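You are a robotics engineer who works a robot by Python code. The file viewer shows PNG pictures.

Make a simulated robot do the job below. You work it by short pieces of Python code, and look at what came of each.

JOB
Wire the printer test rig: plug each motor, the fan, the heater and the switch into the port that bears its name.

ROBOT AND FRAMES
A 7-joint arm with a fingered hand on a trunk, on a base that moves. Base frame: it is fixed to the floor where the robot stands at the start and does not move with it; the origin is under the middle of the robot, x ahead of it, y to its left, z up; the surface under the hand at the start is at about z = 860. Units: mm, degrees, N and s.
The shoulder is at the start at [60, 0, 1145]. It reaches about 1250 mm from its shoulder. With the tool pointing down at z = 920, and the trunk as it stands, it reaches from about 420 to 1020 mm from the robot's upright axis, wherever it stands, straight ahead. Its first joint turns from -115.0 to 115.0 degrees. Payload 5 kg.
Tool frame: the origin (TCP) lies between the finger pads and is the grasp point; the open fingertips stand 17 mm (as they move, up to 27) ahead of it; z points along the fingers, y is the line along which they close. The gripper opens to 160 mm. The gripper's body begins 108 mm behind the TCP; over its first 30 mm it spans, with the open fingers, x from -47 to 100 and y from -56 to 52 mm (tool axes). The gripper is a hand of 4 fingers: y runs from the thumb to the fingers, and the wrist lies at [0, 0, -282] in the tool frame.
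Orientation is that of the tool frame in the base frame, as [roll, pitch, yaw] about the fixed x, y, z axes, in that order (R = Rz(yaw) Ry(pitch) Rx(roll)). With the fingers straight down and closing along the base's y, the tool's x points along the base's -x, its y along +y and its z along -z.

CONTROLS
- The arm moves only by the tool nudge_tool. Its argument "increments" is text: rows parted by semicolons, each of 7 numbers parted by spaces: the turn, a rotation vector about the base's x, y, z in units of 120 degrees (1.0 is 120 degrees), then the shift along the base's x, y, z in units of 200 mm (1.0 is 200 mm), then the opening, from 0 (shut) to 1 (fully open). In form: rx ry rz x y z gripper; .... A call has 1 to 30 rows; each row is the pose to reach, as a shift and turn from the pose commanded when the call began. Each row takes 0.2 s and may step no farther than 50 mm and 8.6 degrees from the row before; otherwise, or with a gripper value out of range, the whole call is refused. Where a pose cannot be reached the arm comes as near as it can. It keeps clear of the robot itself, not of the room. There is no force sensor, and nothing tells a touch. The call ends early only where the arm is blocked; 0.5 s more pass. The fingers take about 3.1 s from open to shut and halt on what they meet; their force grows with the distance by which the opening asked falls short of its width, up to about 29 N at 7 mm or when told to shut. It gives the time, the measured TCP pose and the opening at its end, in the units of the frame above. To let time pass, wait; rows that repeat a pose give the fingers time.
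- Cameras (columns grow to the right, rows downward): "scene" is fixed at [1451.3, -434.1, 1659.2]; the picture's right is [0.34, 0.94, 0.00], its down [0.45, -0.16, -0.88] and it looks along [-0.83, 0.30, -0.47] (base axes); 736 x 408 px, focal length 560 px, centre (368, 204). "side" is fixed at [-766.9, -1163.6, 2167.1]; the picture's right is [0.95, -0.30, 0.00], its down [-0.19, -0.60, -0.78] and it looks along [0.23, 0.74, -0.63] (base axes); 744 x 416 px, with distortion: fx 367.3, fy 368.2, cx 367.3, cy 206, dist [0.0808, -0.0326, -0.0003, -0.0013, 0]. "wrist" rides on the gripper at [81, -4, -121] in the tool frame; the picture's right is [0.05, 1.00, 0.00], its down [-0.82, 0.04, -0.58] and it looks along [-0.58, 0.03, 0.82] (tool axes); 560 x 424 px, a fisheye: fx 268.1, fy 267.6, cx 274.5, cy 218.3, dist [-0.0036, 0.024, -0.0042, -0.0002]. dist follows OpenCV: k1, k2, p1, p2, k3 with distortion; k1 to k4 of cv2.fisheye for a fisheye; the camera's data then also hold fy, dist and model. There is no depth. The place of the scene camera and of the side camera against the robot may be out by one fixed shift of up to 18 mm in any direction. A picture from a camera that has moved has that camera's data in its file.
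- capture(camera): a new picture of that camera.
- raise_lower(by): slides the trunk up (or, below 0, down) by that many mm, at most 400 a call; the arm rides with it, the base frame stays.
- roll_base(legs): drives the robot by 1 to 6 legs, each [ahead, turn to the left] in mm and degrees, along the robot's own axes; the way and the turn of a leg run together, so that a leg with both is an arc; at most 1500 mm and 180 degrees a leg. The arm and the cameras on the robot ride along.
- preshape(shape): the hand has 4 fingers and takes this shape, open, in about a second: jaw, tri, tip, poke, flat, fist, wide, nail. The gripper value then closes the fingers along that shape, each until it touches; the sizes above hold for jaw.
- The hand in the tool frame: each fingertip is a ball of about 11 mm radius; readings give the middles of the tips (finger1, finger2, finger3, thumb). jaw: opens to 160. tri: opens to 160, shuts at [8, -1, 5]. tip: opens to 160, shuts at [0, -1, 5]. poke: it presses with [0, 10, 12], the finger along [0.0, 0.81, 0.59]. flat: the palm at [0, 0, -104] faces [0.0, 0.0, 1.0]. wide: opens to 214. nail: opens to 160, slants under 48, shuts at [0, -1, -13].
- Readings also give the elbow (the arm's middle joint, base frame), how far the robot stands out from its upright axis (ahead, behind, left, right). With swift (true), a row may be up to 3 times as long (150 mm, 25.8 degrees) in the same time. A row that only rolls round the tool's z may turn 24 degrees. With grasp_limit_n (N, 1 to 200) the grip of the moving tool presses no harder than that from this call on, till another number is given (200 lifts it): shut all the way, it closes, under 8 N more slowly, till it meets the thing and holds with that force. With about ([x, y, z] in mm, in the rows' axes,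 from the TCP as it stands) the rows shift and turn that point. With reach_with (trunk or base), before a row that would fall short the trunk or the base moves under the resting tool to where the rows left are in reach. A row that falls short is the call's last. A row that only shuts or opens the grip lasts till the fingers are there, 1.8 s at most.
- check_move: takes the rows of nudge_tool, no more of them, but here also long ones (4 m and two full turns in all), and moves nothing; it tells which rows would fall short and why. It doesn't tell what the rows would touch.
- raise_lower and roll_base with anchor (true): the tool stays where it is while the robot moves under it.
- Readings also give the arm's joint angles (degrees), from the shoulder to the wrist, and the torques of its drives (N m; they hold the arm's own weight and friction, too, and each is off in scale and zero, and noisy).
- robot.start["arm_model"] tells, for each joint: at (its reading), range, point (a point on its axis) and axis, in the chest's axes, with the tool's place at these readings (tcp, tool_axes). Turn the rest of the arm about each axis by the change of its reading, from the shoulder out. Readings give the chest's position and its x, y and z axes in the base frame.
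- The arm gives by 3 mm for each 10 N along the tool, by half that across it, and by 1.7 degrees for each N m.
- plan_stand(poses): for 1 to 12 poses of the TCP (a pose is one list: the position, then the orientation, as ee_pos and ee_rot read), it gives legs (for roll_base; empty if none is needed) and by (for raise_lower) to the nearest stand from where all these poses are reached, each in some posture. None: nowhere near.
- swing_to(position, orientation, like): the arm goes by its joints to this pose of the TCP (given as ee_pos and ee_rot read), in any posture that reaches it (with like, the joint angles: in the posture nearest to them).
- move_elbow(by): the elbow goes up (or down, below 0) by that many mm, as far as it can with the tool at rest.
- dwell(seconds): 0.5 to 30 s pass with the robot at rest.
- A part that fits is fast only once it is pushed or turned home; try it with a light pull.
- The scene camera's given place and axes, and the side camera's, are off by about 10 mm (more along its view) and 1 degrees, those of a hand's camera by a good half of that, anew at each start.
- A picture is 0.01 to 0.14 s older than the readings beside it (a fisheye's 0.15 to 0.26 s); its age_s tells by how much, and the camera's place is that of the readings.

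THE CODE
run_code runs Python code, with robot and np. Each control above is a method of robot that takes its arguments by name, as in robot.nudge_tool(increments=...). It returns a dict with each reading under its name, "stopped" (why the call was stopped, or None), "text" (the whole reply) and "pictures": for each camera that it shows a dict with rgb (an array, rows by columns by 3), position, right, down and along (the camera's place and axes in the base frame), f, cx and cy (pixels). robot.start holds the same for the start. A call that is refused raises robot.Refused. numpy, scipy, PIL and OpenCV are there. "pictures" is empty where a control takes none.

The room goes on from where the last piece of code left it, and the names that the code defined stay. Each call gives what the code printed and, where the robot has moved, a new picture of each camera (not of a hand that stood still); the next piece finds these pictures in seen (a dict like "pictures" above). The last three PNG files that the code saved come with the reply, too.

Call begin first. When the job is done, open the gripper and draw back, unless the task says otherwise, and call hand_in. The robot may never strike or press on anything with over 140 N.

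Request:
begin()

```text
The code runs in /workdir/runs/start0.
t: 0.0
ee_pos: [525.5, -363.3, 1170.6]
ee_rot: [179.9, 0.1, -180.0]
finger_gap: 160.2
shape: jaw
fingertips: [[29.7, 90.6, 7.6], [-0.1, 91.1, 6.4], [-30.1, 90.1, 6.6], [0.3, -92.6, 4.2]]
joint angles: [50.0, 13.8, 13.9, 103.1, -3.6, 63.5, -124.8]
joint torques: [-0.98, -27.27, 0.76, -13.85, -0.11, -0.06, 0.39]
elbow: [169.8, -116.6, 1620.7]
trunk travel left (down, up): [-500.0, 490.0]
robot x, y, heading: [-1.4, 2.0, 0.2]
stands out: [589.0, 310.0, 350.0, 472.0]
chest position: [-0.2, -0.8, 1144.7]
chest axes: [[1.0, 0.0, 0.0], [0.0, 1.0, 0.0001], [0.0, -0.0001, 1.0]]
at 0 s; pictures: scene, wrist, side
```

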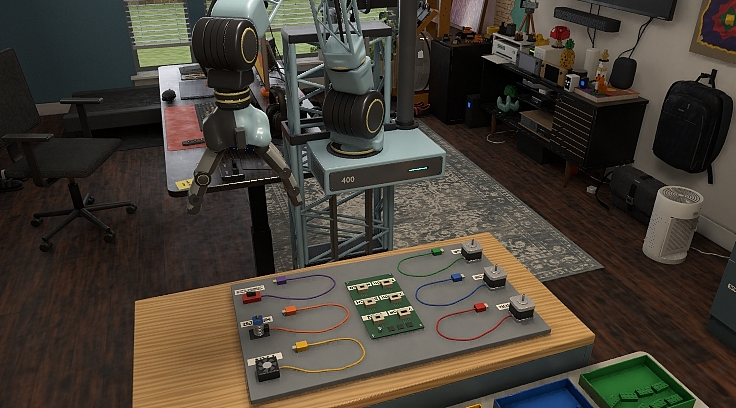

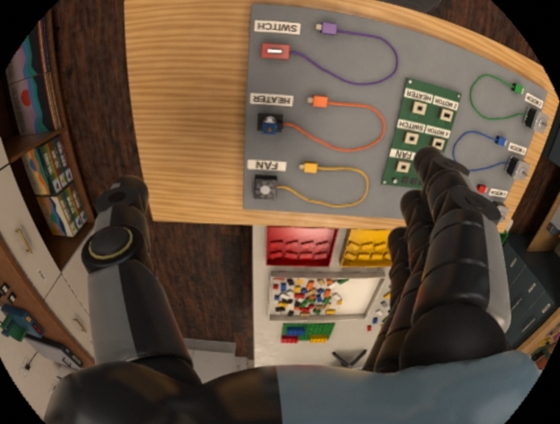

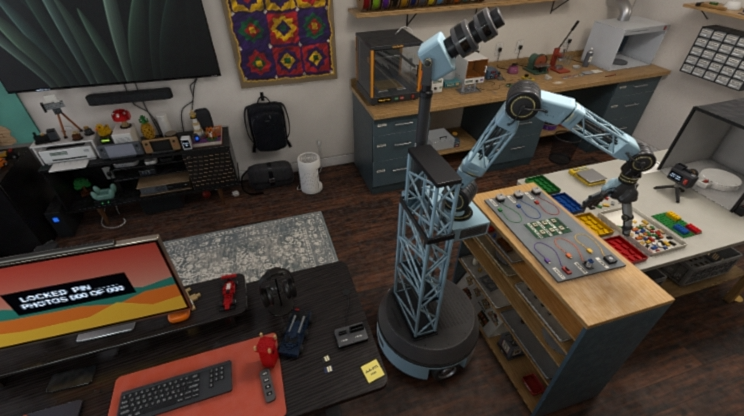

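```python
from PIL import Image
import cv2, json
s=robot.start
for k,v in s.items():
    if k not in('pictures','text'): print(k,v)
for c,p in s['pictures'].items():
    print(c,{k:v for k,v in p.items() if k!='rgb'})
def crop(p,box,sc,name):
    a=p['rgb'] if isinstance(p,dict) else p
    im=Image.fromarray(a).crop(box); im=im.resize((int(im.width*sc),int(im.height*sc)),Image.BICUBIC); im.save(name)
crop(s['pictures']['scene'],(220,225,570,408),4,'a.png')
crop(s['pictures']['wrist'],(230,0,560,240),4,'b.png')
```

```text
stopped None
t 0.0
ee_pos [525.5, -363.3, 1170.6]
ee_rot [179.9, 0.1, -180.0]
finger_gap 160.2
shape jaw
fingertips [[29.7, 90.6, 7.6], [-0.1, 91.1, 6.4], [-30.1, 90.1, 6.6], [0.3, -92.6, 4.2]]
joint angles [50.0, 13.8, 13.9, 103.1, -3.6, 63.5, -124.8]
joint torques [-0.98, -27.27, 0.76, -13.85, -0.11, -0.06, 0.39]
elbow [169.8, -116.6, 1620.7]
trunk travel left (down, up) [-500.0, 490.0]
robot x, y, heading [-1.4, 2.0, 0.2]
stands out [589.0, 310.0, 350.0, 472.0]
chest position [-0.2, -0.8, 1144.7]
chest axes [[1.0, 0.0, 0.0], [0.0, 1.0, 0.0001], [0.0, -0.0001, 1.0]]
arm_model {'at': [49.97, 13.83, 13.95, 103.05, -3.61, 63.54, -124.81], 'range': [[-112.0, 112.0], [-18.0, 155.0], [-147.0, 147.0], [2.0, 147.0], [-164.0, 164.0], [-115.0, 115.0], [-172.0, 172.0]], 'point': [[59.9, 0.1, -99.9], [59.9, 0.1, 0.1], [83.0, -27.3, 145.5], [170.8, -115.8, 474.8], [293.5, -204.3, 447.7], [524.0, -364.3, 308.2], [524.1, -364.2, 238.2]], 'axis': [[0.0, -0.0001, -1.0], [0.7657, 0.6432, 0.0], [0.1537, -0.183, 0.971], [0.5926, 0.8035, 0.0576], [0.7356, -0.5106, -0.4452], [0.5707, 0.8212, 0.0012], [0.001, 0.0008, -1.0]], 'slides': [False, False, False, False, False, False, False], 'tcp': [524.3, -364.0, 26.5], 'tool_axes': [[-1.0, -0.0002, -0.001], [-0.0002, 1.0, 0.0008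], [0.001, 0.0008, -1.0]]}
scene {'position': array([1451.3, -434.1, 1659.2]), 'right': array([0.3392, 0.9407, 0.    ]), 'down': array([ 0.4459, -0.1607, -0.8805]), 'along': array([-0.8284,  0.2987, -0.474 ]), 'f': 560.5, 'cx': 368.0, 'cy': 204.0, 'age_s': 0.028}
wrist {'position': array([ 442.3, -369.1, 1293.5]), 'right': array([-5.200e-02,  9.987e-01,  8.000e-04]), 'down': array([0.8149, 0.0419, 0.5781]), 'along': array([ 0.5773,  0.0307, -0.8159]), 'f': 268.1, 'cx': 274.5, 'cy': 218.3, 'fy': 267.6, 'dist': array([-0.0036,  0.024 , -0.0042, -0.0002]), 'model': 'fisheye', 'age_s': 0.216}
side {'position': array([ -766.9, -1163.6,  2167.1]), 'right': array([ 0.9546, -0.298 ,  0.    ]), 'down': array([-0.1868, -0.5983, -0.7792]), 'along': array([ 0.2322,  0.7438, -0.6267]), 'f': 367.3, 'cx': 367.3, 'cy': 206.0, 'fy': 368.2, 'dist': array([ 0.0808, -0.0326, -0.0003, -0.0013,  0.    ]), 'model': 'radial', 'age_s': 0.031}
at 0 s; pictures: a.png, b.png
```

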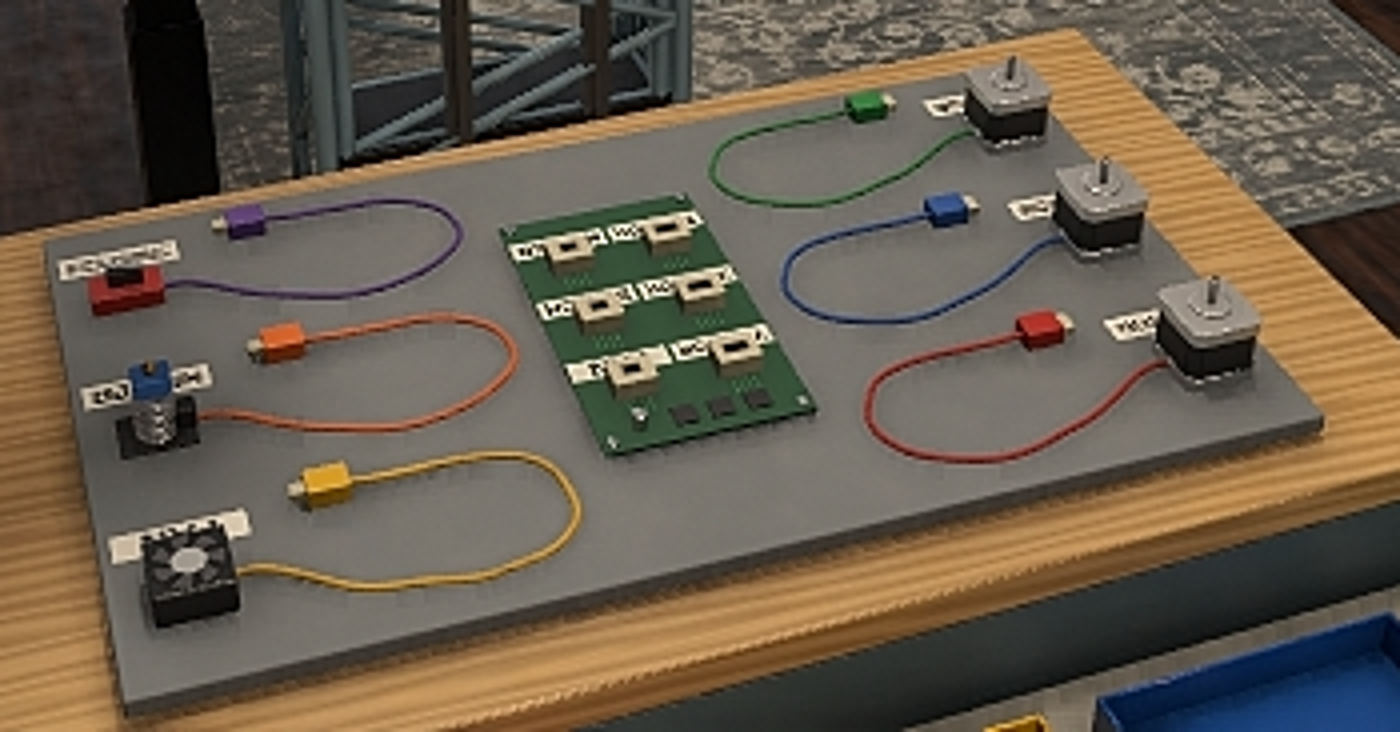

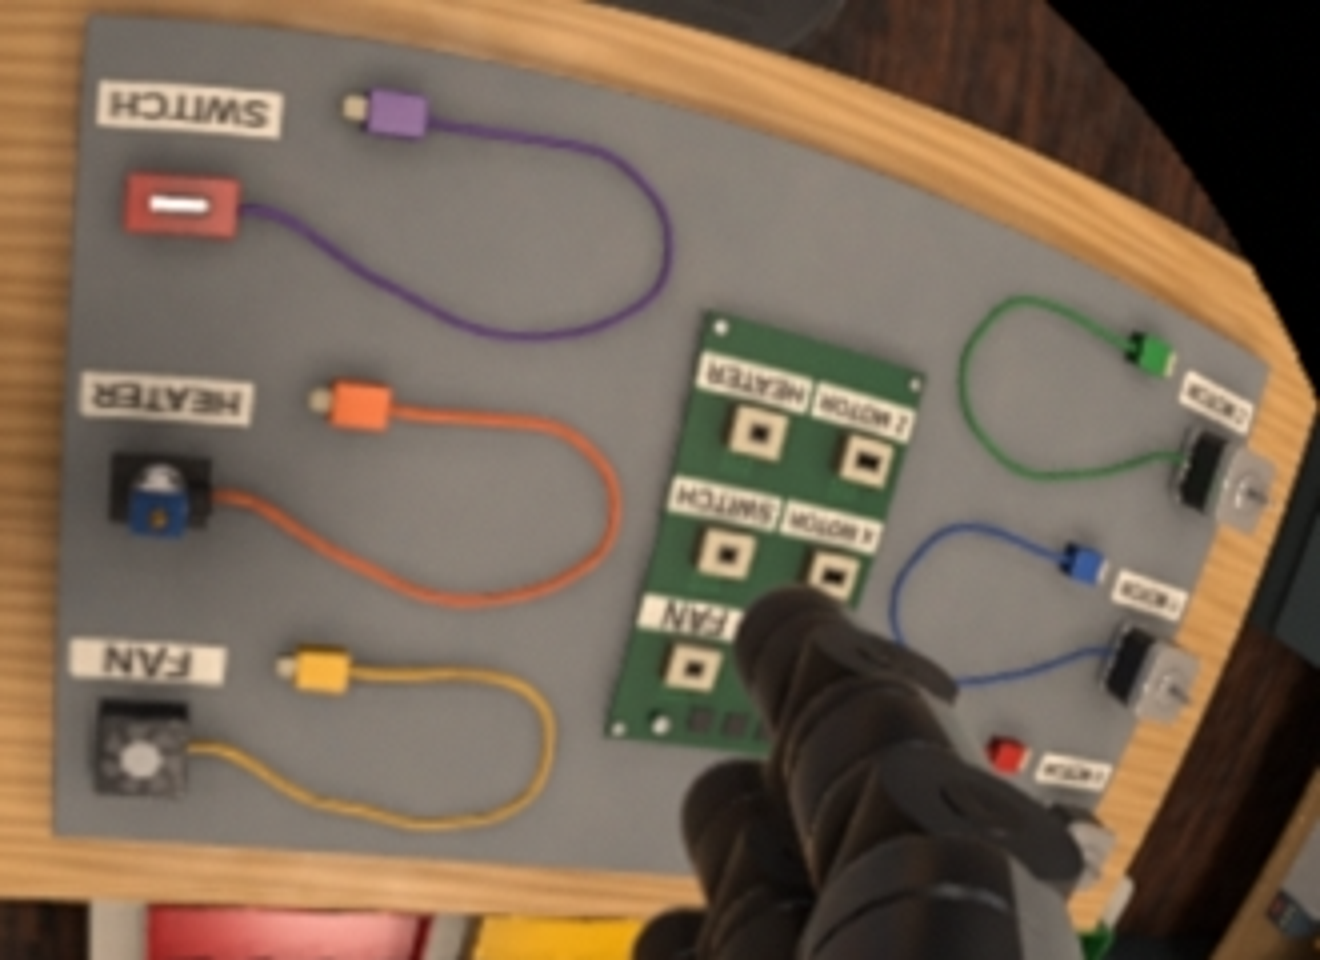

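```python
from scipy.spatial.transform import Rotation as Rot
from scipy.optimize import least_squares
np.set_printoptions(precision=2,suppress=True,linewidth=160)
last=dict(robot.start)
def Rof(rpy): return Rot.from_euler('xyz',rpy,degrees=True).as_matrix()
def camR(p): return np.array([p['right'],p['down'],p['along']],float)
def proj(p,P):
    P=np.asarray(P,float); c=(P-p['position'])@camR(p).T
    fy=p.get('fy',p['f'])
    if p.get('model')=='fisheye':
        r=np.hypot(c[...,0],c[...,1])+1e-9; th=np.arctan2(r,c[...,2]); k=p['dist']
        td=th*(1+k[0]*th**2+k[1]*th**4+k[2]*th**6+k[3]*th**8)
        x=c[...,0]/r*td; y=c[...,1]/r*td
    else:
        x=c[...,0]/c[...,2]; y=c[...,1]/c[...,2]
        if 'dist' in p:
            k=p['dist']; r2=x*x+y*y; m=1+k[0]*r2+k[1]*r2*r2+k[4]*r2**3
            x,y=x*m+2*k[2]*x*y+k[3]*(r2+2*x*x), y*m+k[2]*(r2+2*y*y)+2*k[3]*x*y
    return np.stack([p['f']*x+p['cx'],fy*y+p['cy']],-1)
def ray(p,uv):
    fy=p.get('fy',p['f']); x=(uv[0]-p['cx'])/p['f']; y=(uv[1]-p['cy'])/fy
    if p.get('model')=='fisheye':
        td=np.hypot(x,y)+1e-9; th=td; k=p['dist']
        for i in range(20): th=td/(1+k[0]*th**2+k[1]*th**4+k[2]*th**6+k[3]*th**8)
        d=np.array([x/td*np.sin(th),y/td*np.sin(th),np.cos(th)])
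    else:
        if 'dist' in p:
            x0,y0=x,y;k=p['dist']
            for i in range(20):
                r2=x*x+y*y;m=1+k[0]*r2+k[1]*r2*r2; x,y=x0/m,y0/m
        d=np.array([x,y,1.]); d/=np.linalg.norm(d)
    return d@camR(p)
def onz(p,uv,z):
    d=ray(p,uv); return p['position']+d*(z-p['position'][2])/d[2]
def tri(obs):
    A=np.zeros((3,3));b=np.zeros(3)
    for p,uv in obs:
        d=ray(p,uv);M=np.eye(3)-np.outer(d,d);A+=M;b+=M@p['position']
    X=np.linalg.solve(A,b); return X,[proj(p,X)-uv for p,uv in obs]
from PIL import ImageDraw
def ortho(p,xr,yr,z,sc,grid=0):
    # picture: up = +x, left = +y
    xs=xr[1]-(np.arange(int((xr[1]-xr[0])*sc))+.5)/sc; ys=yr[1]-(np.arange(int((yr[1]-yr[0])*sc))+.5)/sc
    Y,X=np.meshgrid(ys,xs); uv=proj(p,np.stack([X,Y,np.full_like(X,z)],-1)).astype(np.float32)
    im=Image.fromarray(cv2.remap(p['rgb'],uv[...,0],uv[...,1],cv2.INTER_CUBIC))
    if grid:
        d=ImageDraw.Draw(im,'RGBA')
        for x in np.arange(np.ceil(xr[0]/grid)*grid,xr[1],grid):
            v=(xr[1]-x)*sc; d.line([(0,v),(im.width,v)],fill=(0,255,255,70)); d.text((2,v),'%g'%x,fill=(255,255,0))
        for y in np.arange(np.ceil(yr[0]/grid)*grid,yr[1],grid):
            u=(yr[1]-y)*sc; d.line([(u,0),(u,im.height)],fill=(0,255,255,70)); d.text((u+2,2),'%g'%y,fill=(255,255,0))
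    return im
ortho(s['pictures']['wrist'],(330,750),(-400,450),870,1.6,50).save('a.png')
ortho(s['pictures']['scene'],(330,750),(-400,450),870,1.6,50).save('b.png')
W0=s['pictures']['wrist'];S0=s['pictures']['scene']
for a,b in [((90,15),(45,243)),((53,835),(122,705)),((710,310),(498,228)),((605,737),(605,453))]:
    print(tri([(W0,np.array(a)/4+[230-.5,-.5]),(S0,np.array(b)/4+[220-.5,225-.5])]))
```

```text
(array([ 371.63, -389.79,  894.63]), [array([9.68, 1.35]), array([-5.98,  0.25])])
(array([ 713.48, -401.6 ,  883.58]), [array([6.18, 0.61]), array([-6.57,  0.96])])
(array([ 449.26, -144.79,  886.97]), [array([9.69, 1.53]), array([-5.6 ,  4.07])])
(array([ 645.72, -150.62,  887.11]), [array([7.67, 1.63]), array([-6.05,  4.15])])
at 0 s; pictures: a.png, b.png
```

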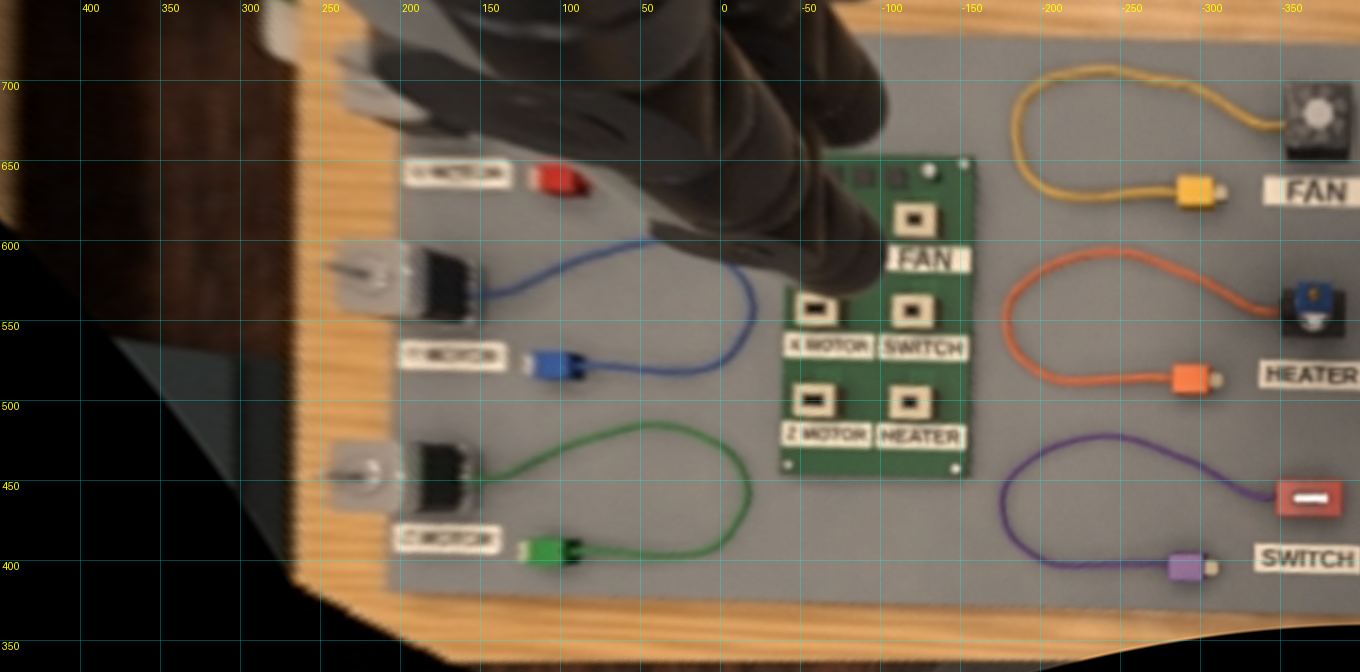

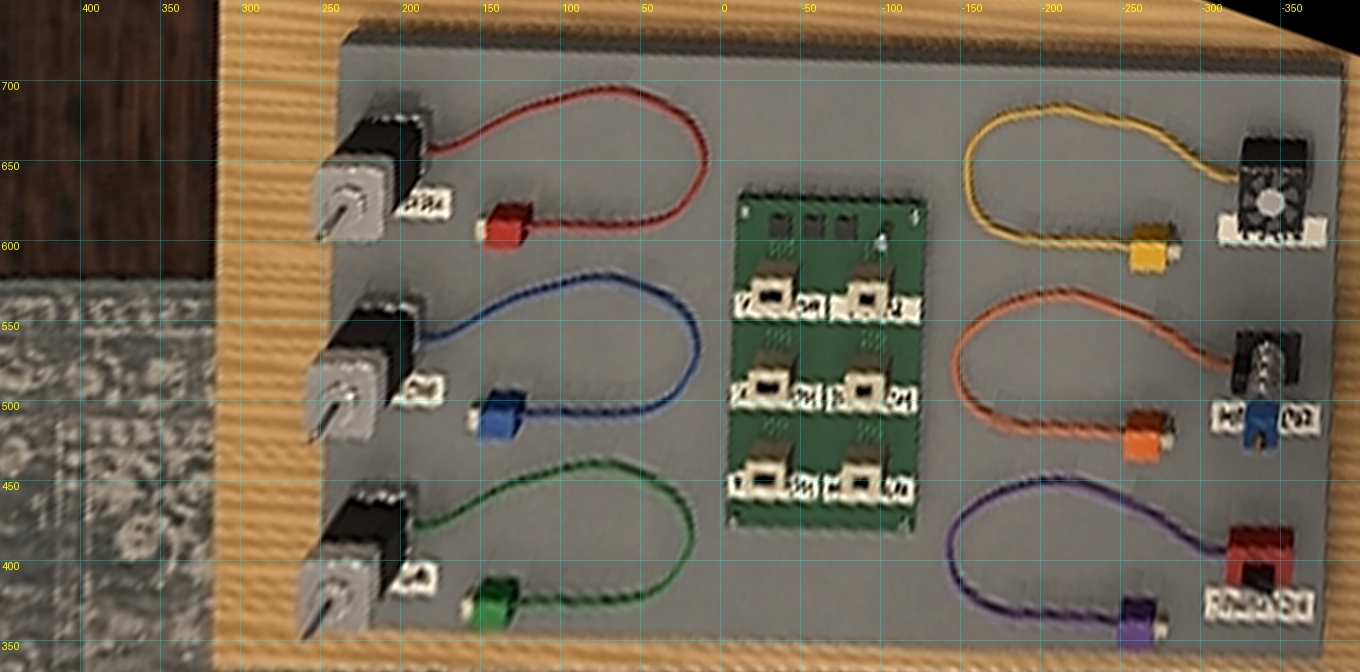

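```python
import time
cmd={'p':np.array(last['ee_pos'],float),'R':Rof(last['ee_rot']),'g':1.0}
def upd(r):
    global last
    last=r
    if r.get('stopped'): print('STOPPED',r['stopped'])
    return r
def sync():
    cmd['p']=np.array(last['ee_pos'],float);cmd['R']=Rof(last['ee_rot'])
def mkrows(wps,step=30,astep=7):
    rows=[];p0,R0,g0=cmd['p'],cmd['R'],cmd['g']
    for p,R,g in wps:
        p=p0 if p is None else np.array(p,float);R=R0 if R is None else R; g=g0 if g is None else g
        rv=Rot.from_matrix(R@R0.T).as_rotvec()
        n=int(max(1,np.ceil(np.linalg.norm(p-p0)/step),np.ceil(np.degrees(np.linalg.norm(rv))/astep)))
        for i in range(1,n+1):
            t=i/n; rows.append((p0+(p-p0)*t,Rot.from_rotvec(rv*t).as_matrix()@R0,g))
        p0,R0,g0=p,R,g
    return rows
def enc(rows):
    out=[]
    for p,R,g in rows:
        rv=np.degrees(Rot.from_matrix(R@cmd['R'].T).as_rotvec())/120; d=(p-cmd['p'])/200
        out.append(' '.join('%.6f'%v for v in [*rv,*d,g]))
    return '; '.join(out)
def path(wps,step=30,astep=7,**kw):
    rows=mkrows(wps,step,astep)
    while rows:
        ch,rows=rows[:30],rows[30:]
        r=upd(robot.nudge_tool(increments=enc(ch),**kw))
        cmd['p'],cmd['R'],cmd['g']=ch[-1]
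        if r.get('stopped'):
            print(r['text']); sync(); return r
    return r
def go(p=None,R=None,g=None,step=30,astep=7,**kw): return path([(p,R,g)],step,astep,**kw)
def chk(wps):
    r=robot.check_move(increments=enc([(np.array(p,float),R,cmd['g']) for p,R in wps])); print(r['text']); return r
def st():
    e=np.array(last['ee_pos'])-cmd['p']; er=np.degrees(Rot.from_matrix(Rof(last['ee_rot'])@cmd['R'].T).as_rotvec())
    print('t',last['t'],'pos',last['ee_pos'],'rot',last['ee_rot'],'err',e,er,'gap',last['finger_gap'],'q',last['joint angles'])
shots=[]
def shot(cam='wrist'):
    r=upd(robot.capture(camera=cam)); p=dict(r['pictures'][cam]); p['tp']=np.array(r['ee_pos'],float); p['tR']=Rof(r['ee_rot']); p['tips']=r['fingertips'];p['gap']=r['finger_gap']
    if cam=='wrist': shots.append(p)
    return p
RD=Rof([180,0,180])
def Rx(a): return Rot.from_euler('x',a,degrees=True).as_matrix()
def Ry(a): return Rot.from_euler('y',a,degrees=True).as_matrix()
def Rz(a): return Rot.from_euler('z',a,degrees=True).as_matrix()
r=go([620,-95,1020],RD); print(r['text']); print(r['pictures'].keys())
r=robot.capture(camera='wrist'); print(r.keys()); print(r['text'])
p=shot(); print((p['position']-p['tp'])@p['tR'], camR(p)@p['tR'])
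crop(p,(0,0,560,424),2.4,'a.png')
```

```text
t: 2.6
ee_pos: [617.6, -94.9, 1021.1]
ee_rot: [-180.0, -0.1, 180.0]
finger_gap: 160.2
shape: jaw
fingertips: [[29.6, 89.8, 6.1], [0.3, 89.8, 6.1], [-29.7, 89.6, 6.4], [0.3, -92.6, 4.2]]
joint angles: [25.8, 21.0, 19.4, 115.1, -9.8, 45.4, -90.7]
joint torques: [0.23, -27.86, 1.94, -10.76, -0.01, 0.06, 0.32]
elbow: [261.1, -82.7, 1597.1]
joints allow a turn about the tool's z of: [330.0, -130.0]
trunk travel left (down, up): [-500.0, 490.0]
robot x, y, heading: [-1.4, 2.0, 0.2]
stands out: [674.0, 310.0, 350.0, 350.0]
chest position: [-0.3, -0.5, 1144.7]
chest axes: [[1.0, -0.0001, 0.0], [0.0001, 1.0, -0.0002], [0.0, 0.0002, 1.0]]
dict_keys([])
dict_keys(['stopped', 'text', 'taken', 'pictures'])
taken
Traceback (most recent call last):
  File "code3", line 53, in <module>
    p=shot(); print((p['position']-p['tp'])@p['tR'], camR(p)@p['tR'])
  File "code3", line 44, in shot
    r=upd(robot.capture(camera=cam)); p=dict(r['pictures'][cam]); p['tp']=np.array(r['ee_pos'],float); p['tR']=Rof(r['ee_rot']); p['tips']=r['fingertips'];p['gap']=r['finger_gap']
                                                                                   ~^^^^^^^^^^
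KeyError: 'ee_pos'
at 3 s; pictures: scene, wrist, side
```

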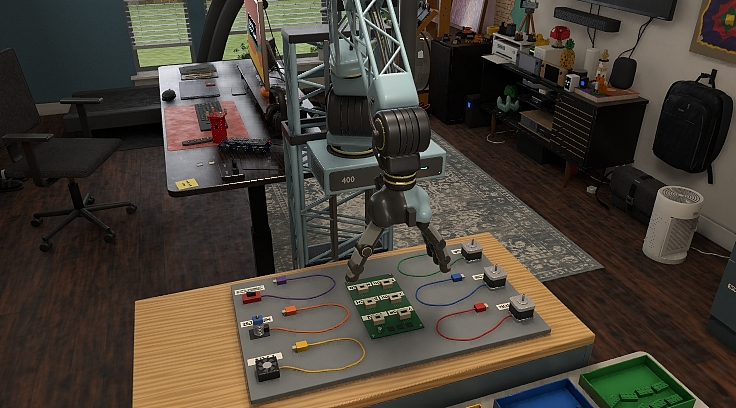

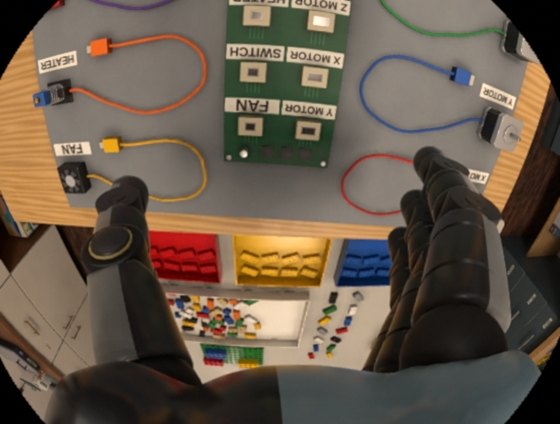

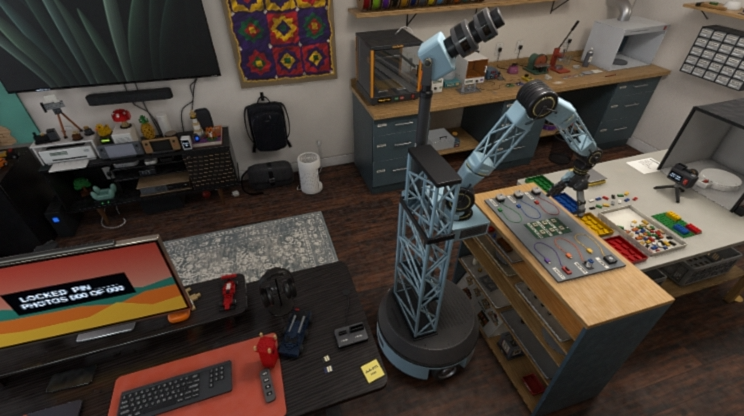

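```python
def shot(cam='wrist',wait=0.5,keep=True):
    if wait: upd(robot.dwell(seconds=wait))
    r=last
    p=dict(robot.capture(camera=cam)['pictures'][cam]); p['tp']=np.array(r['ee_pos'],float); p['tR']=Rof(r['ee_rot']); p['tips']=r['fingertips'];p['gap']=r['finger_gap']
    p['cp']=cmd['p'].copy();p['cR']=cmd['R'].copy();p['q']=np.array(r['joint angles']);p['chest']=np.array(r['chest position']);p['chax']=np.array(r['chest axes'])
    if cam=='wrist' and keep: shots.append(p)
    return p
def rel(p): print('cam in tool',(p['position']-p['tp'])@p['tR'], np.round(camR(p)@p['tR'],4).ravel().tolist(),'err',p['tp']-p['cp'])
p=shot(); rel(p)
for P,R in [([560,-95,980],RD),([560,60,1000],RD),([560,-250,1000],RD),([560,-95,980],Rz(60)@RD),([560,-95,980],Rz(-60)@RD),([540,-95,960],Ry(30)@RD)]:
    go(P,R); p=shot(); rel(p); st()
def sheet(ims,cols,name):
    ims=[Image.fromarray(i) if isinstance(i,np.ndarray) else i for i in ims]
    w=max(i.width for i in ims);h=max(i.height for i in ims);rows=-(-len(ims)//cols)
    S=Image.new('RGB',(w*cols,h*rows))
    for k,i in enumerate(ims): S.paste(i,((k%cols)*w,(k//cols)*h))
    S.save(name)
sheet([q['rgb'] for q in shots[1:7]],3,'a.png')
ortho(shots[-1],(440,670),(-170,-20),885,5,0).save('b.png')
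```

```text
cam in tool [  80.2   -4.  -121.1] [0.0528, 0.9986, -0.0002, -0.8139, 0.043, -0.5794, -0.5786, 0.0308, 0.815] err [-2.5 -0.4  1.3]
cam in tool [  81.4    -4.89 -120.01] [0.05, 0.9988, 0.0014, -0.8153, 0.0416, -0.5774, -0.5768, 0.0277, 0.8164] err [-1.7  0.2  1.3]
t 4.7 pos [558.3, -94.8, 981.3] rot [179.9, 0.0, -180.0] err [-1.7  0.2  1.3] [ 0.1 -0.   0. ] gap 160.2 q [27.4, 19.1, 18.9, 125.0, -10.0, 37.2, -91.5]
cam in tool [  81.4    -3.09 -120.11] [0.0521, 0.9987, 0.0009, -0.8146, 0.043, -0.5784, -0.5777, 0.0294, 0.8157] err [-0.4 -0.9  0.7]
t 6.9 pos [559.6, 59.1, 1000.7] rot [179.9, 0.0, -180.0] err [-0.4 -0.9  0.7] [ 0.1 -0.   0. ] gap 160.2 q [13.1, 17.0, 22.6, 125.1, -10.1, 39.5, -73.6]
cam in tool [  80.8    -4.69 -120.81] [0.0528, 0.9987, 0.0008, -0.8152, 0.0436, -0.5775, -0.5768, 0.0299, 0.8164] err [-2.4 -1.3  0.9]
t 10.1 pos [557.6, -251.3, 1000.9] rot [179.9, 0.0, 180.0] err [-2.4 -1.3  0.9] [ 0.1 -0.  -0. ] gap 160.2 q [40.0, 21.5, 15.7, 117.3, -8.4, 42.3, -109.2]
cam in tool [  82.69   -3.86 -121.98] [0.0505, 0.9988, -0.0, -0.8158, 0.0413, -0.5768, -0.5762, 0.0291, 0.8169] err [-1.   0.2 -0.4]
t 12.9 pos [559.0, -94.8, 979.6] rot [-179.9, 0.2, -120.0] err [-1.   0.2 -0.4] [ 0.12 -0.19 -0.  ] gap 160.2 q [38.3, 20.8, 31.5, 125.1, -17.2, 38.1, -144.8]
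cam in tool [  80.81   -3.3  -120.51] [0.0489, 0.9988, -0.0002, -0.8159, 0.0399, -0.577, -0.5763, 0.0283, 0.8168] err [-2.  -0.8  1.2]
t 17.5 pos [558.0, -95.8, 981.2] rot [179.9, 0.0, 120.3] err [-2.  -0.8  1.2] [ 0.05 -0.09  0.3 ] gap 160.2 q [15.1, 18.2, 4.8, 125.0, -2.4, 36.8, -38.8]
cam in tool [  80.8    -4.63 -120.17] [0.0508, 0.9987, -0.0003, -0.8154, 0.0413, -0.5774, -0.5767, 0.0295, 0.8164] err [-0.6 -1.1  0.9]
t 20.5 pos [539.4, -96.1, 960.9] rot [-180.0, -30.2, 179.8] err [-0.6 -1.1  0.9] [ 0.   0.2 -0.2] gap 160.2 q [21.4, 34.0, 16.1, 108.7, -12.4, 69.2, -87.7]
at 21 s; pictures: scene, wrist, side, a.png, b.png
```

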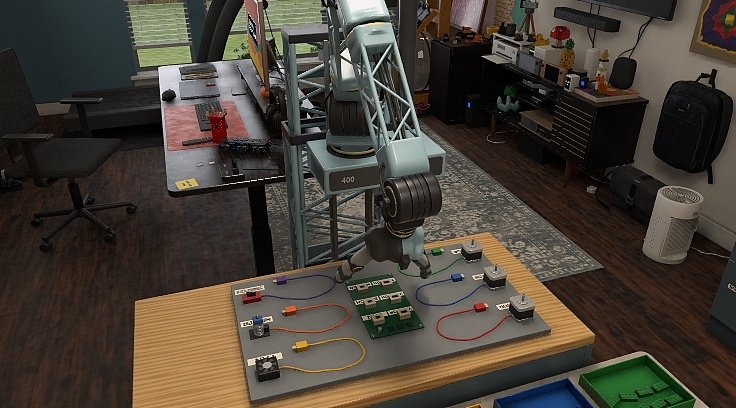

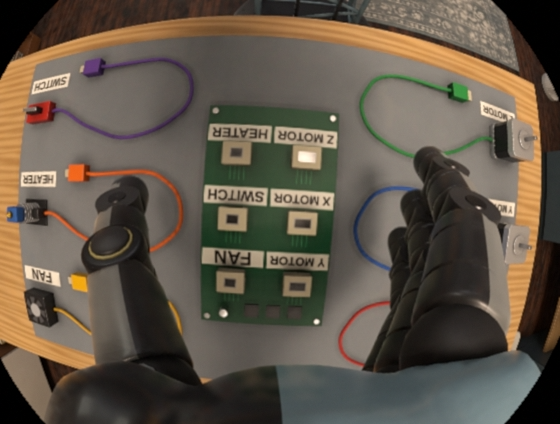

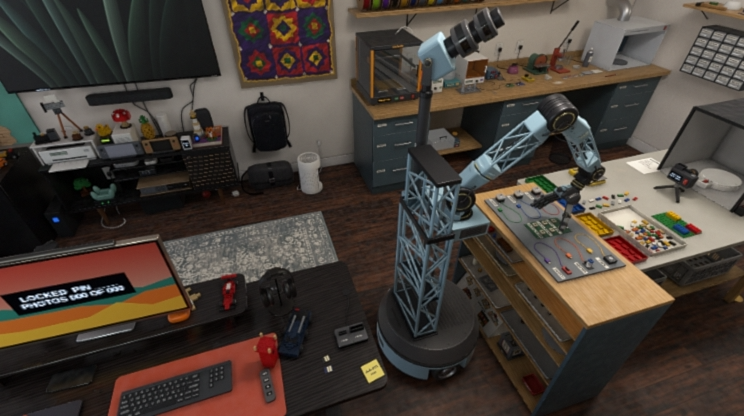

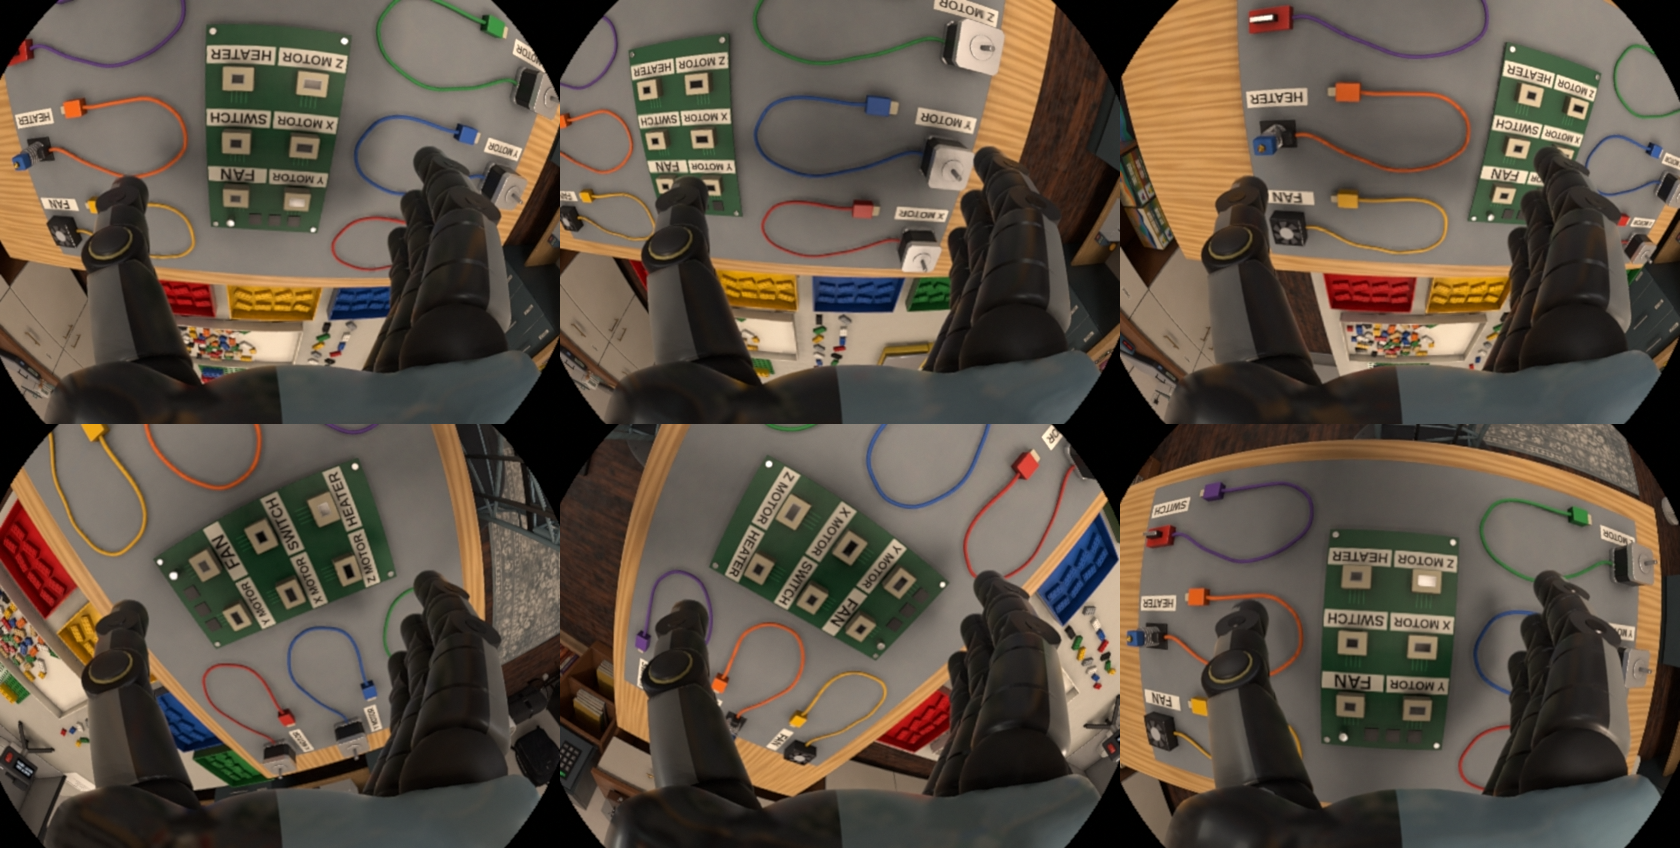

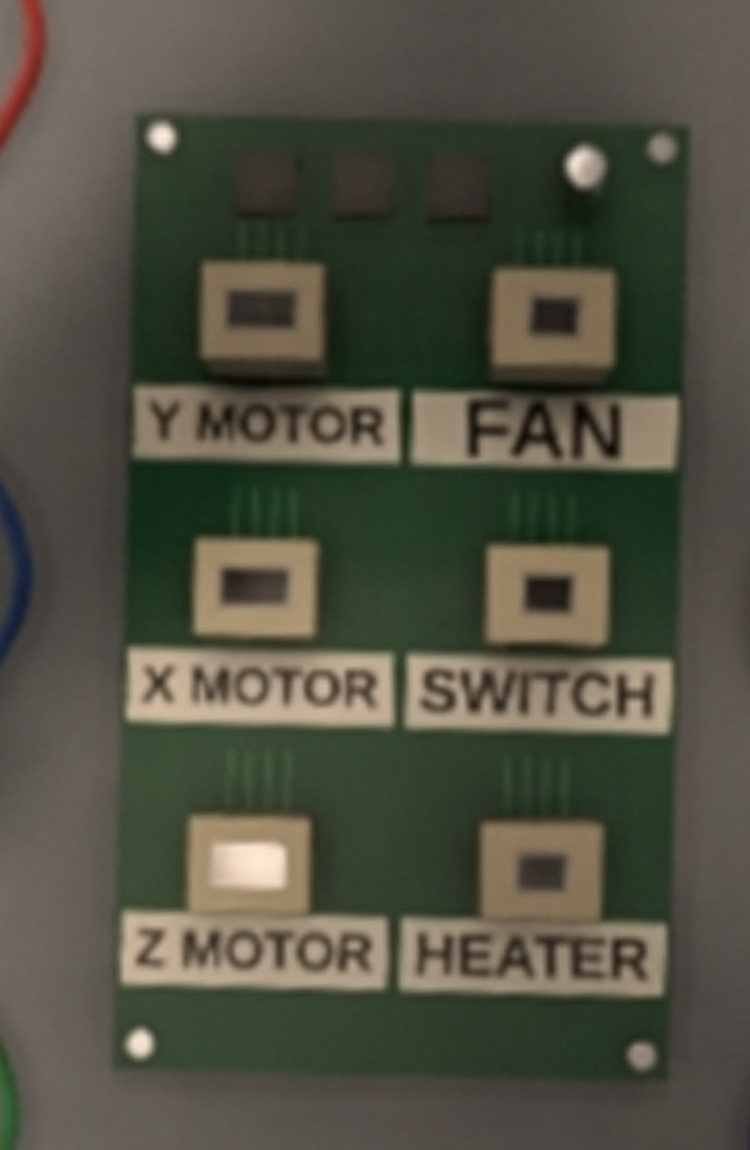

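```python
off=np.mean([q['tp']-q['cp'] for q in shots],0); print(off)
roff=np.mean([Rot.from_matrix(q['tR']@q['cR'].T).as_rotvec() for q in shots],0); print(np.degrees(roff))
ct0=np.mean([(q['position']-q['tp'])@q['tR'] for q in shots],0)
cR0=Rot.from_matrix([ (camR(q)@q['tR']) for q in shots]).mean().as_matrix(); print(ct0,cR0)
# correct the commanded-pose bookkeeping
cmd['p']=cmd['p']+off
for q in shots: q['cp']=q['cp']+off
CAL={'t':ct0.copy(),'R':cR0.copy()}
def cam(q,cal=None,dp=None):
    cal=cal or CAL; p=dict(q); P=q['cp'];R=q['cR']
    if dp is None: dp=q.get('dp')
    if dp is not None: P=P+dp[:3]; R=Rot.from_rotvec(np.radians(dp[3:])).as_matrix()@R
    p['position']=P+R@cal['t']; M=cal['R']@R.T; p['right'],p['down'],p['along']=M; p['P']=P;p['R']=R
    return p
def patch(p,X,hx,hy,sc=3):
    return np.asarray(ortho(p,(X[0]-hx,X[0]+hx),(X[1]-hy,X[1]+hy),X[2],sc)).astype(np.float32).mean(2)
def match(p,X,T,hx,hy,m=8,sc=3):
    A=patch(p,X,hx+m,hy+m,sc); res=cv2.matchTemplate(A,T,cv2.TM_CCOEFF_NORMED); _,mx,_,(u,v)=cv2.minMaxLoc(res)
    if u in(0,res.shape[1]-1) or v in (0,res.shape[0]-1): return None,0
    du=.5*(res[v,u-1]-res[v,u+1])/(res[v,u-1]-2*res[v,u]+res[v,u+1]);dv=.5*(res[v-1,u]-res[v+1,u])/(res[v-1,u]-2*res[v,u]+res[v+1,u])
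    return proj(p,X+np.array([-(v+dv)/sc+m,-(u+du)/sc+m,0])),mx
ref=shots[6]
def o2(u,v): return np.array([670-v/5,-20-u/5,885])
F={}
for n,(u,v,hx,hy,z) in dict(s1=(161,136,5,5,876),s2=(661,148,5,5,876),s3=(140,1043,5,5,876),s4=(641,1055,5,5,876),
  lY=(266,425,7,26,875),lF=(545,432,7,26,875),lX=(260,688,7,26,875),lS=(540,695,7,26,875),lZ=(254,952,7,26,875),lH=(533,958,7,26,875),
  pY=(262,309,10,13,887),pF=(554,317,10,13,887),pX=(256,587,10,13,887),pS=(548,594,10,13,887),pZ=(249,865,10,13,887),pH=(541,873,10,13,887)).items():
    uv=proj(ref,o2(u,v)); F[n]=dict(uv=uv,ref=6,hx=hx,hy=hy,X=onz(cam(ref),uv,z))
sheet([ortho(cam(q),(440,670),(-170,-20),875,2.5,50) for q in shots],4,'a.png')
```

```text
[-1.51 -0.59  0.84]
[ 0.07 -0.01  0.01]
[  81.16   -4.07 -120.67] [[ 0.05  1.    0.  ]
 [-0.82  0.04 -0.58]
 [-0.58  0.03  0.82]]
at 21 s; pictures: a.png
```

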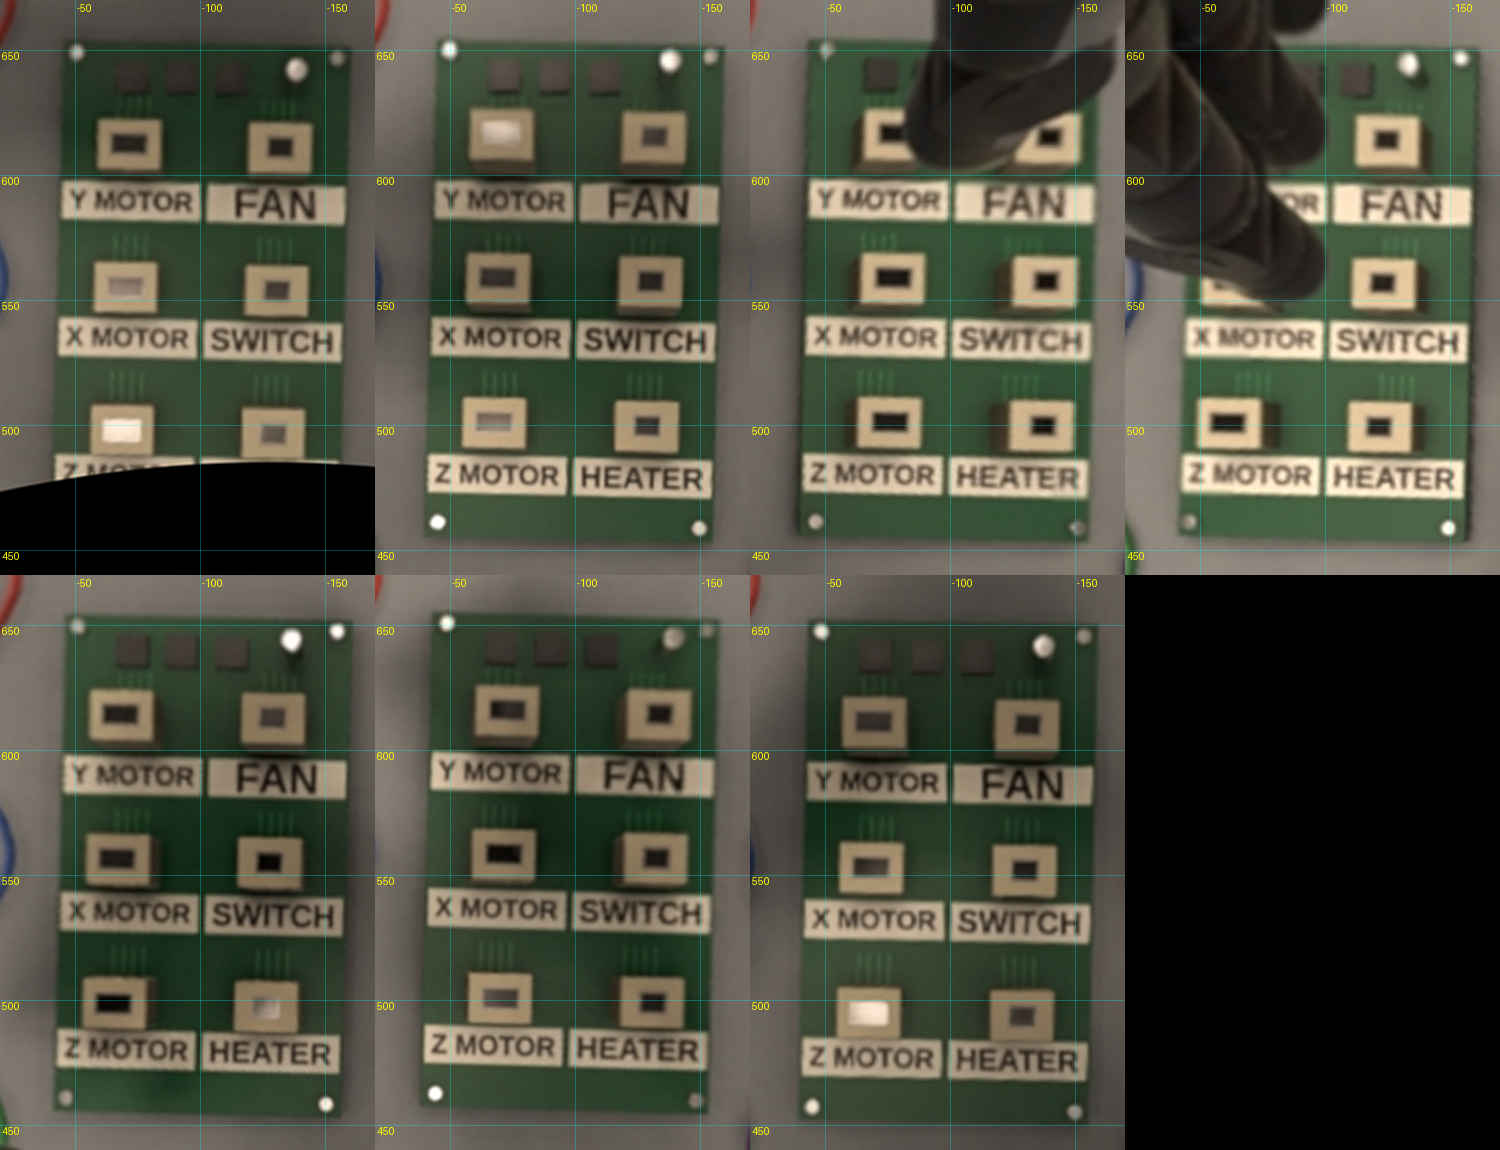

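```python
OBS={}
def measure(idx,names=None,thr=0.75,m=8):
    for n,f in F.items():
        if names and n not in names: continue
        rp=cam(shots[f['ref']]); Xr=onz(rp,f['uv'],f['X'][2]); T=patch(rp,Xr,f['hx'],f['hy'])
        for i in idx:
            p=cam(shots[i]); uv0=proj(p,f['X'])
            OBS.pop((i,n),None)
            if not(10<uv0[0]<550 and 10<uv0[1]<414): continue
            uv,sc=match(p,f['X'],T,f['hx'],f['hy'],m)
            if sc>(thr if n[0]!='s' else .85): OBS[(i,n)]=uv
def BA(verbose=True):
    names=[n for n in F if sum(k[1]==n for k in OBS)>=2]; ids=sorted({k[0] for k in OBS})
    byi={i:[n for n in names if (i,n) in OBS] for i in ids}
    def unpack(x):
        cal={'t':ct0+x[:3],'R':Rot.from_rotvec(np.radians(x[3:6])).as_matrix()@cR0}
        X=x[6:6+3*len(names)].reshape(-1,3); D=x[6+3*len(names):].reshape(-1,6); return cal,X,D
    def res(x):
        cal,X,D=unpack(x); o=[x[:3]/6,x[3:6]/.7,(D[:,:3]/.4).ravel(),(D[:,3:]/.1).ravel()]
        for j,i in enumerate(ids):
            if not byi[i]: continue
            p=cam(shots[i],cal,D[j]); o.append(((proj(p,X[[names.index(n) for n in byi[i]]])-np.array([OBS[i,n] for n in byi[i]]))/.25).ravel())
        return np.concatenate(o)
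    x0=np.concatenate([CAL['t']-ct0,np.degrees(Rot.from_matrix(CAL['R']@cR0.T).as_rotvec()),np.ravel([F[n]['X'] for n in names]),np.zeros(6*len(ids))])
    sol=least_squares(res,x0,loss='soft_l1'); cal,X,D=unpack(sol.x); CAL.update(cal)
    for n,x in zip(names,X): F[n]['X']=x
    for i,d in zip(ids,D): shots[i]['dp']=d
    if verbose:
        C=np.linalg.inv(sol.jac.T@sol.jac)
        print('cal',sol.x[:6],'sd',np.sqrt(np.diag(C))[:6],'med px',np.median(np.abs(sol.fun[6+6*len(ids):]))*.25,len(OBS)); print(D)
        for n in names: print(n,F[n]['X'],sum(k[1]==n for k in OBS))
for it in range(3):
    measure(range(len(shots))); BA(it==2)
go([560,-95,1000],RD)
for sh in ['tri','nail','tip']:
    r=upd(robot.preshape(shape=sh)); print(sh,r['finger_gap'],r['fingertips']); cmd['g']=1
    for g in [.25,.11]:
        r=go(g=g); r=upd(robot.dwell(seconds=1)); print(sh,g,r['finger_gap'],r['fingertips'])
    globals()['im_'+sh]=(shot(keep=False)['rgb'],shot('scene',0)['rgb'])
sheet([im_tri[0],im_nail[0],im_tip[0]]+[Image.fromarray(i[1]).crop((310,170,470,300)).resize((522,424),Image.BICUBIC) for i in (im_tri,im_nail,im_tip)],3,'a.png')
```

```text
cal [-1.18 -1.57 -6.24  0.12 -0.18 -0.21] sd [0.72 0.61 0.95 0.17 0.12 0.12] med px 0.03231177777604444 93
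[[ 0.08  0.37  0.1   0.05 -0.02  0.  ]
 [ 0.    0.04 -0.34 -0.02 -0.    0.01]
 [-0.03  0.08  0.16 -0.03  0.01  0.  ]
 [-0.12  0.25  0.08  0.04  0.02  0.02]
 [ 0.2  -0.37 -0.14  0.01 -0.07 -0.02]
 [-0.11 -0.24  0.35 -0.03  0.01  0.09]
 [-0.01 -0.14 -0.23 -0.01  0.05 -0.16]]
s1 [651.03 -50.57 882.27] 6
s2 [ 648.19 -154.33  882.22] 6
s3 [463.05 -45.98 882.4 ] 6
s4 [ 460.45 -149.5   882.48] 6
lY [591.33 -72.14 880.77] 5
lF [ 589.78 -130.21  880.91] 7
lX [536.48 -70.72 880.95] 7
lS [ 534.94 -129.07  880.94] 7
lZ [481.52 -69.38 881.04] 6
lH [ 480.16 -127.41  881.05] 6
pY [611.41 -72.78 892.58] 4
pF [ 609.59 -130.68  892.79] 6
pX [556.31 -71.54 892.72] 6
pS [ 554.75 -129.29  892.85] 7
pZ [500.66 -69.42 888.06] 2
pH [ 499.75 -127.7   892.93] 6
tri 160.2 [[29.6, 89.8, 6.1], [0.3, 89.8, 6.1], [-30.2, 123.0, -13.4], [-0.1, -92.8, 3.9]]
tri 0.25 40.4 [[30.4, 30.8, 6.5], [0.2, 30.4, 5.9], [-30.2, 125.3, -14.4], [-0.1, -33.1, 4.3]]
tri 0.11 17.4 [[29.8, 18.7, 6.0], [-0.5, 19.0, 5.8], [-30.5, 123.6, -14.4], [0.1, -20.5, 4.0]]
nail 160.2 [[29.8, 114.7, -6.6], [0.0, 90.3, 7.0], [-29.8, 124.5, -14.9], [-1.0, -87.9, 5.8]]
nail 0.25 39.8 [[30.3, 125.0, -15.3], [-0.6, 30.2, -11.7], [-29.8, 123.2, -13.0], [-0.1, -32.0, -14.1]]
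nail 0.11 17.8 [[29.7, 125.1, -14.8], [-0.2, 19.1, -12.2], [-30.3, 125.1, -14.5], [-0.7, -20.9, -14.2]]
tip 158.6 [[29.7, 125.1, -14.8], [-0.3, 87.7, 6.7], [-30.3, 125.1, -14.5], [-1.1, -87.8, 6.4]]
tip 0.25 40.1 [[29.7, 125.1, -14.8], [0.0, 30.6, 6.5], [-30.2, 123.3, -13.8], [-0.4, -33.1, 4.4]]
tip 0.11 18.7 [[29.9, 122.2, -13.5], [-1.0, 19.0, 5.8], [-30.5, 121.9, -13.3], [-0.3, -21.6, 3.6]]
at 46 s; pictures: scene, wrist, side, a.png
```

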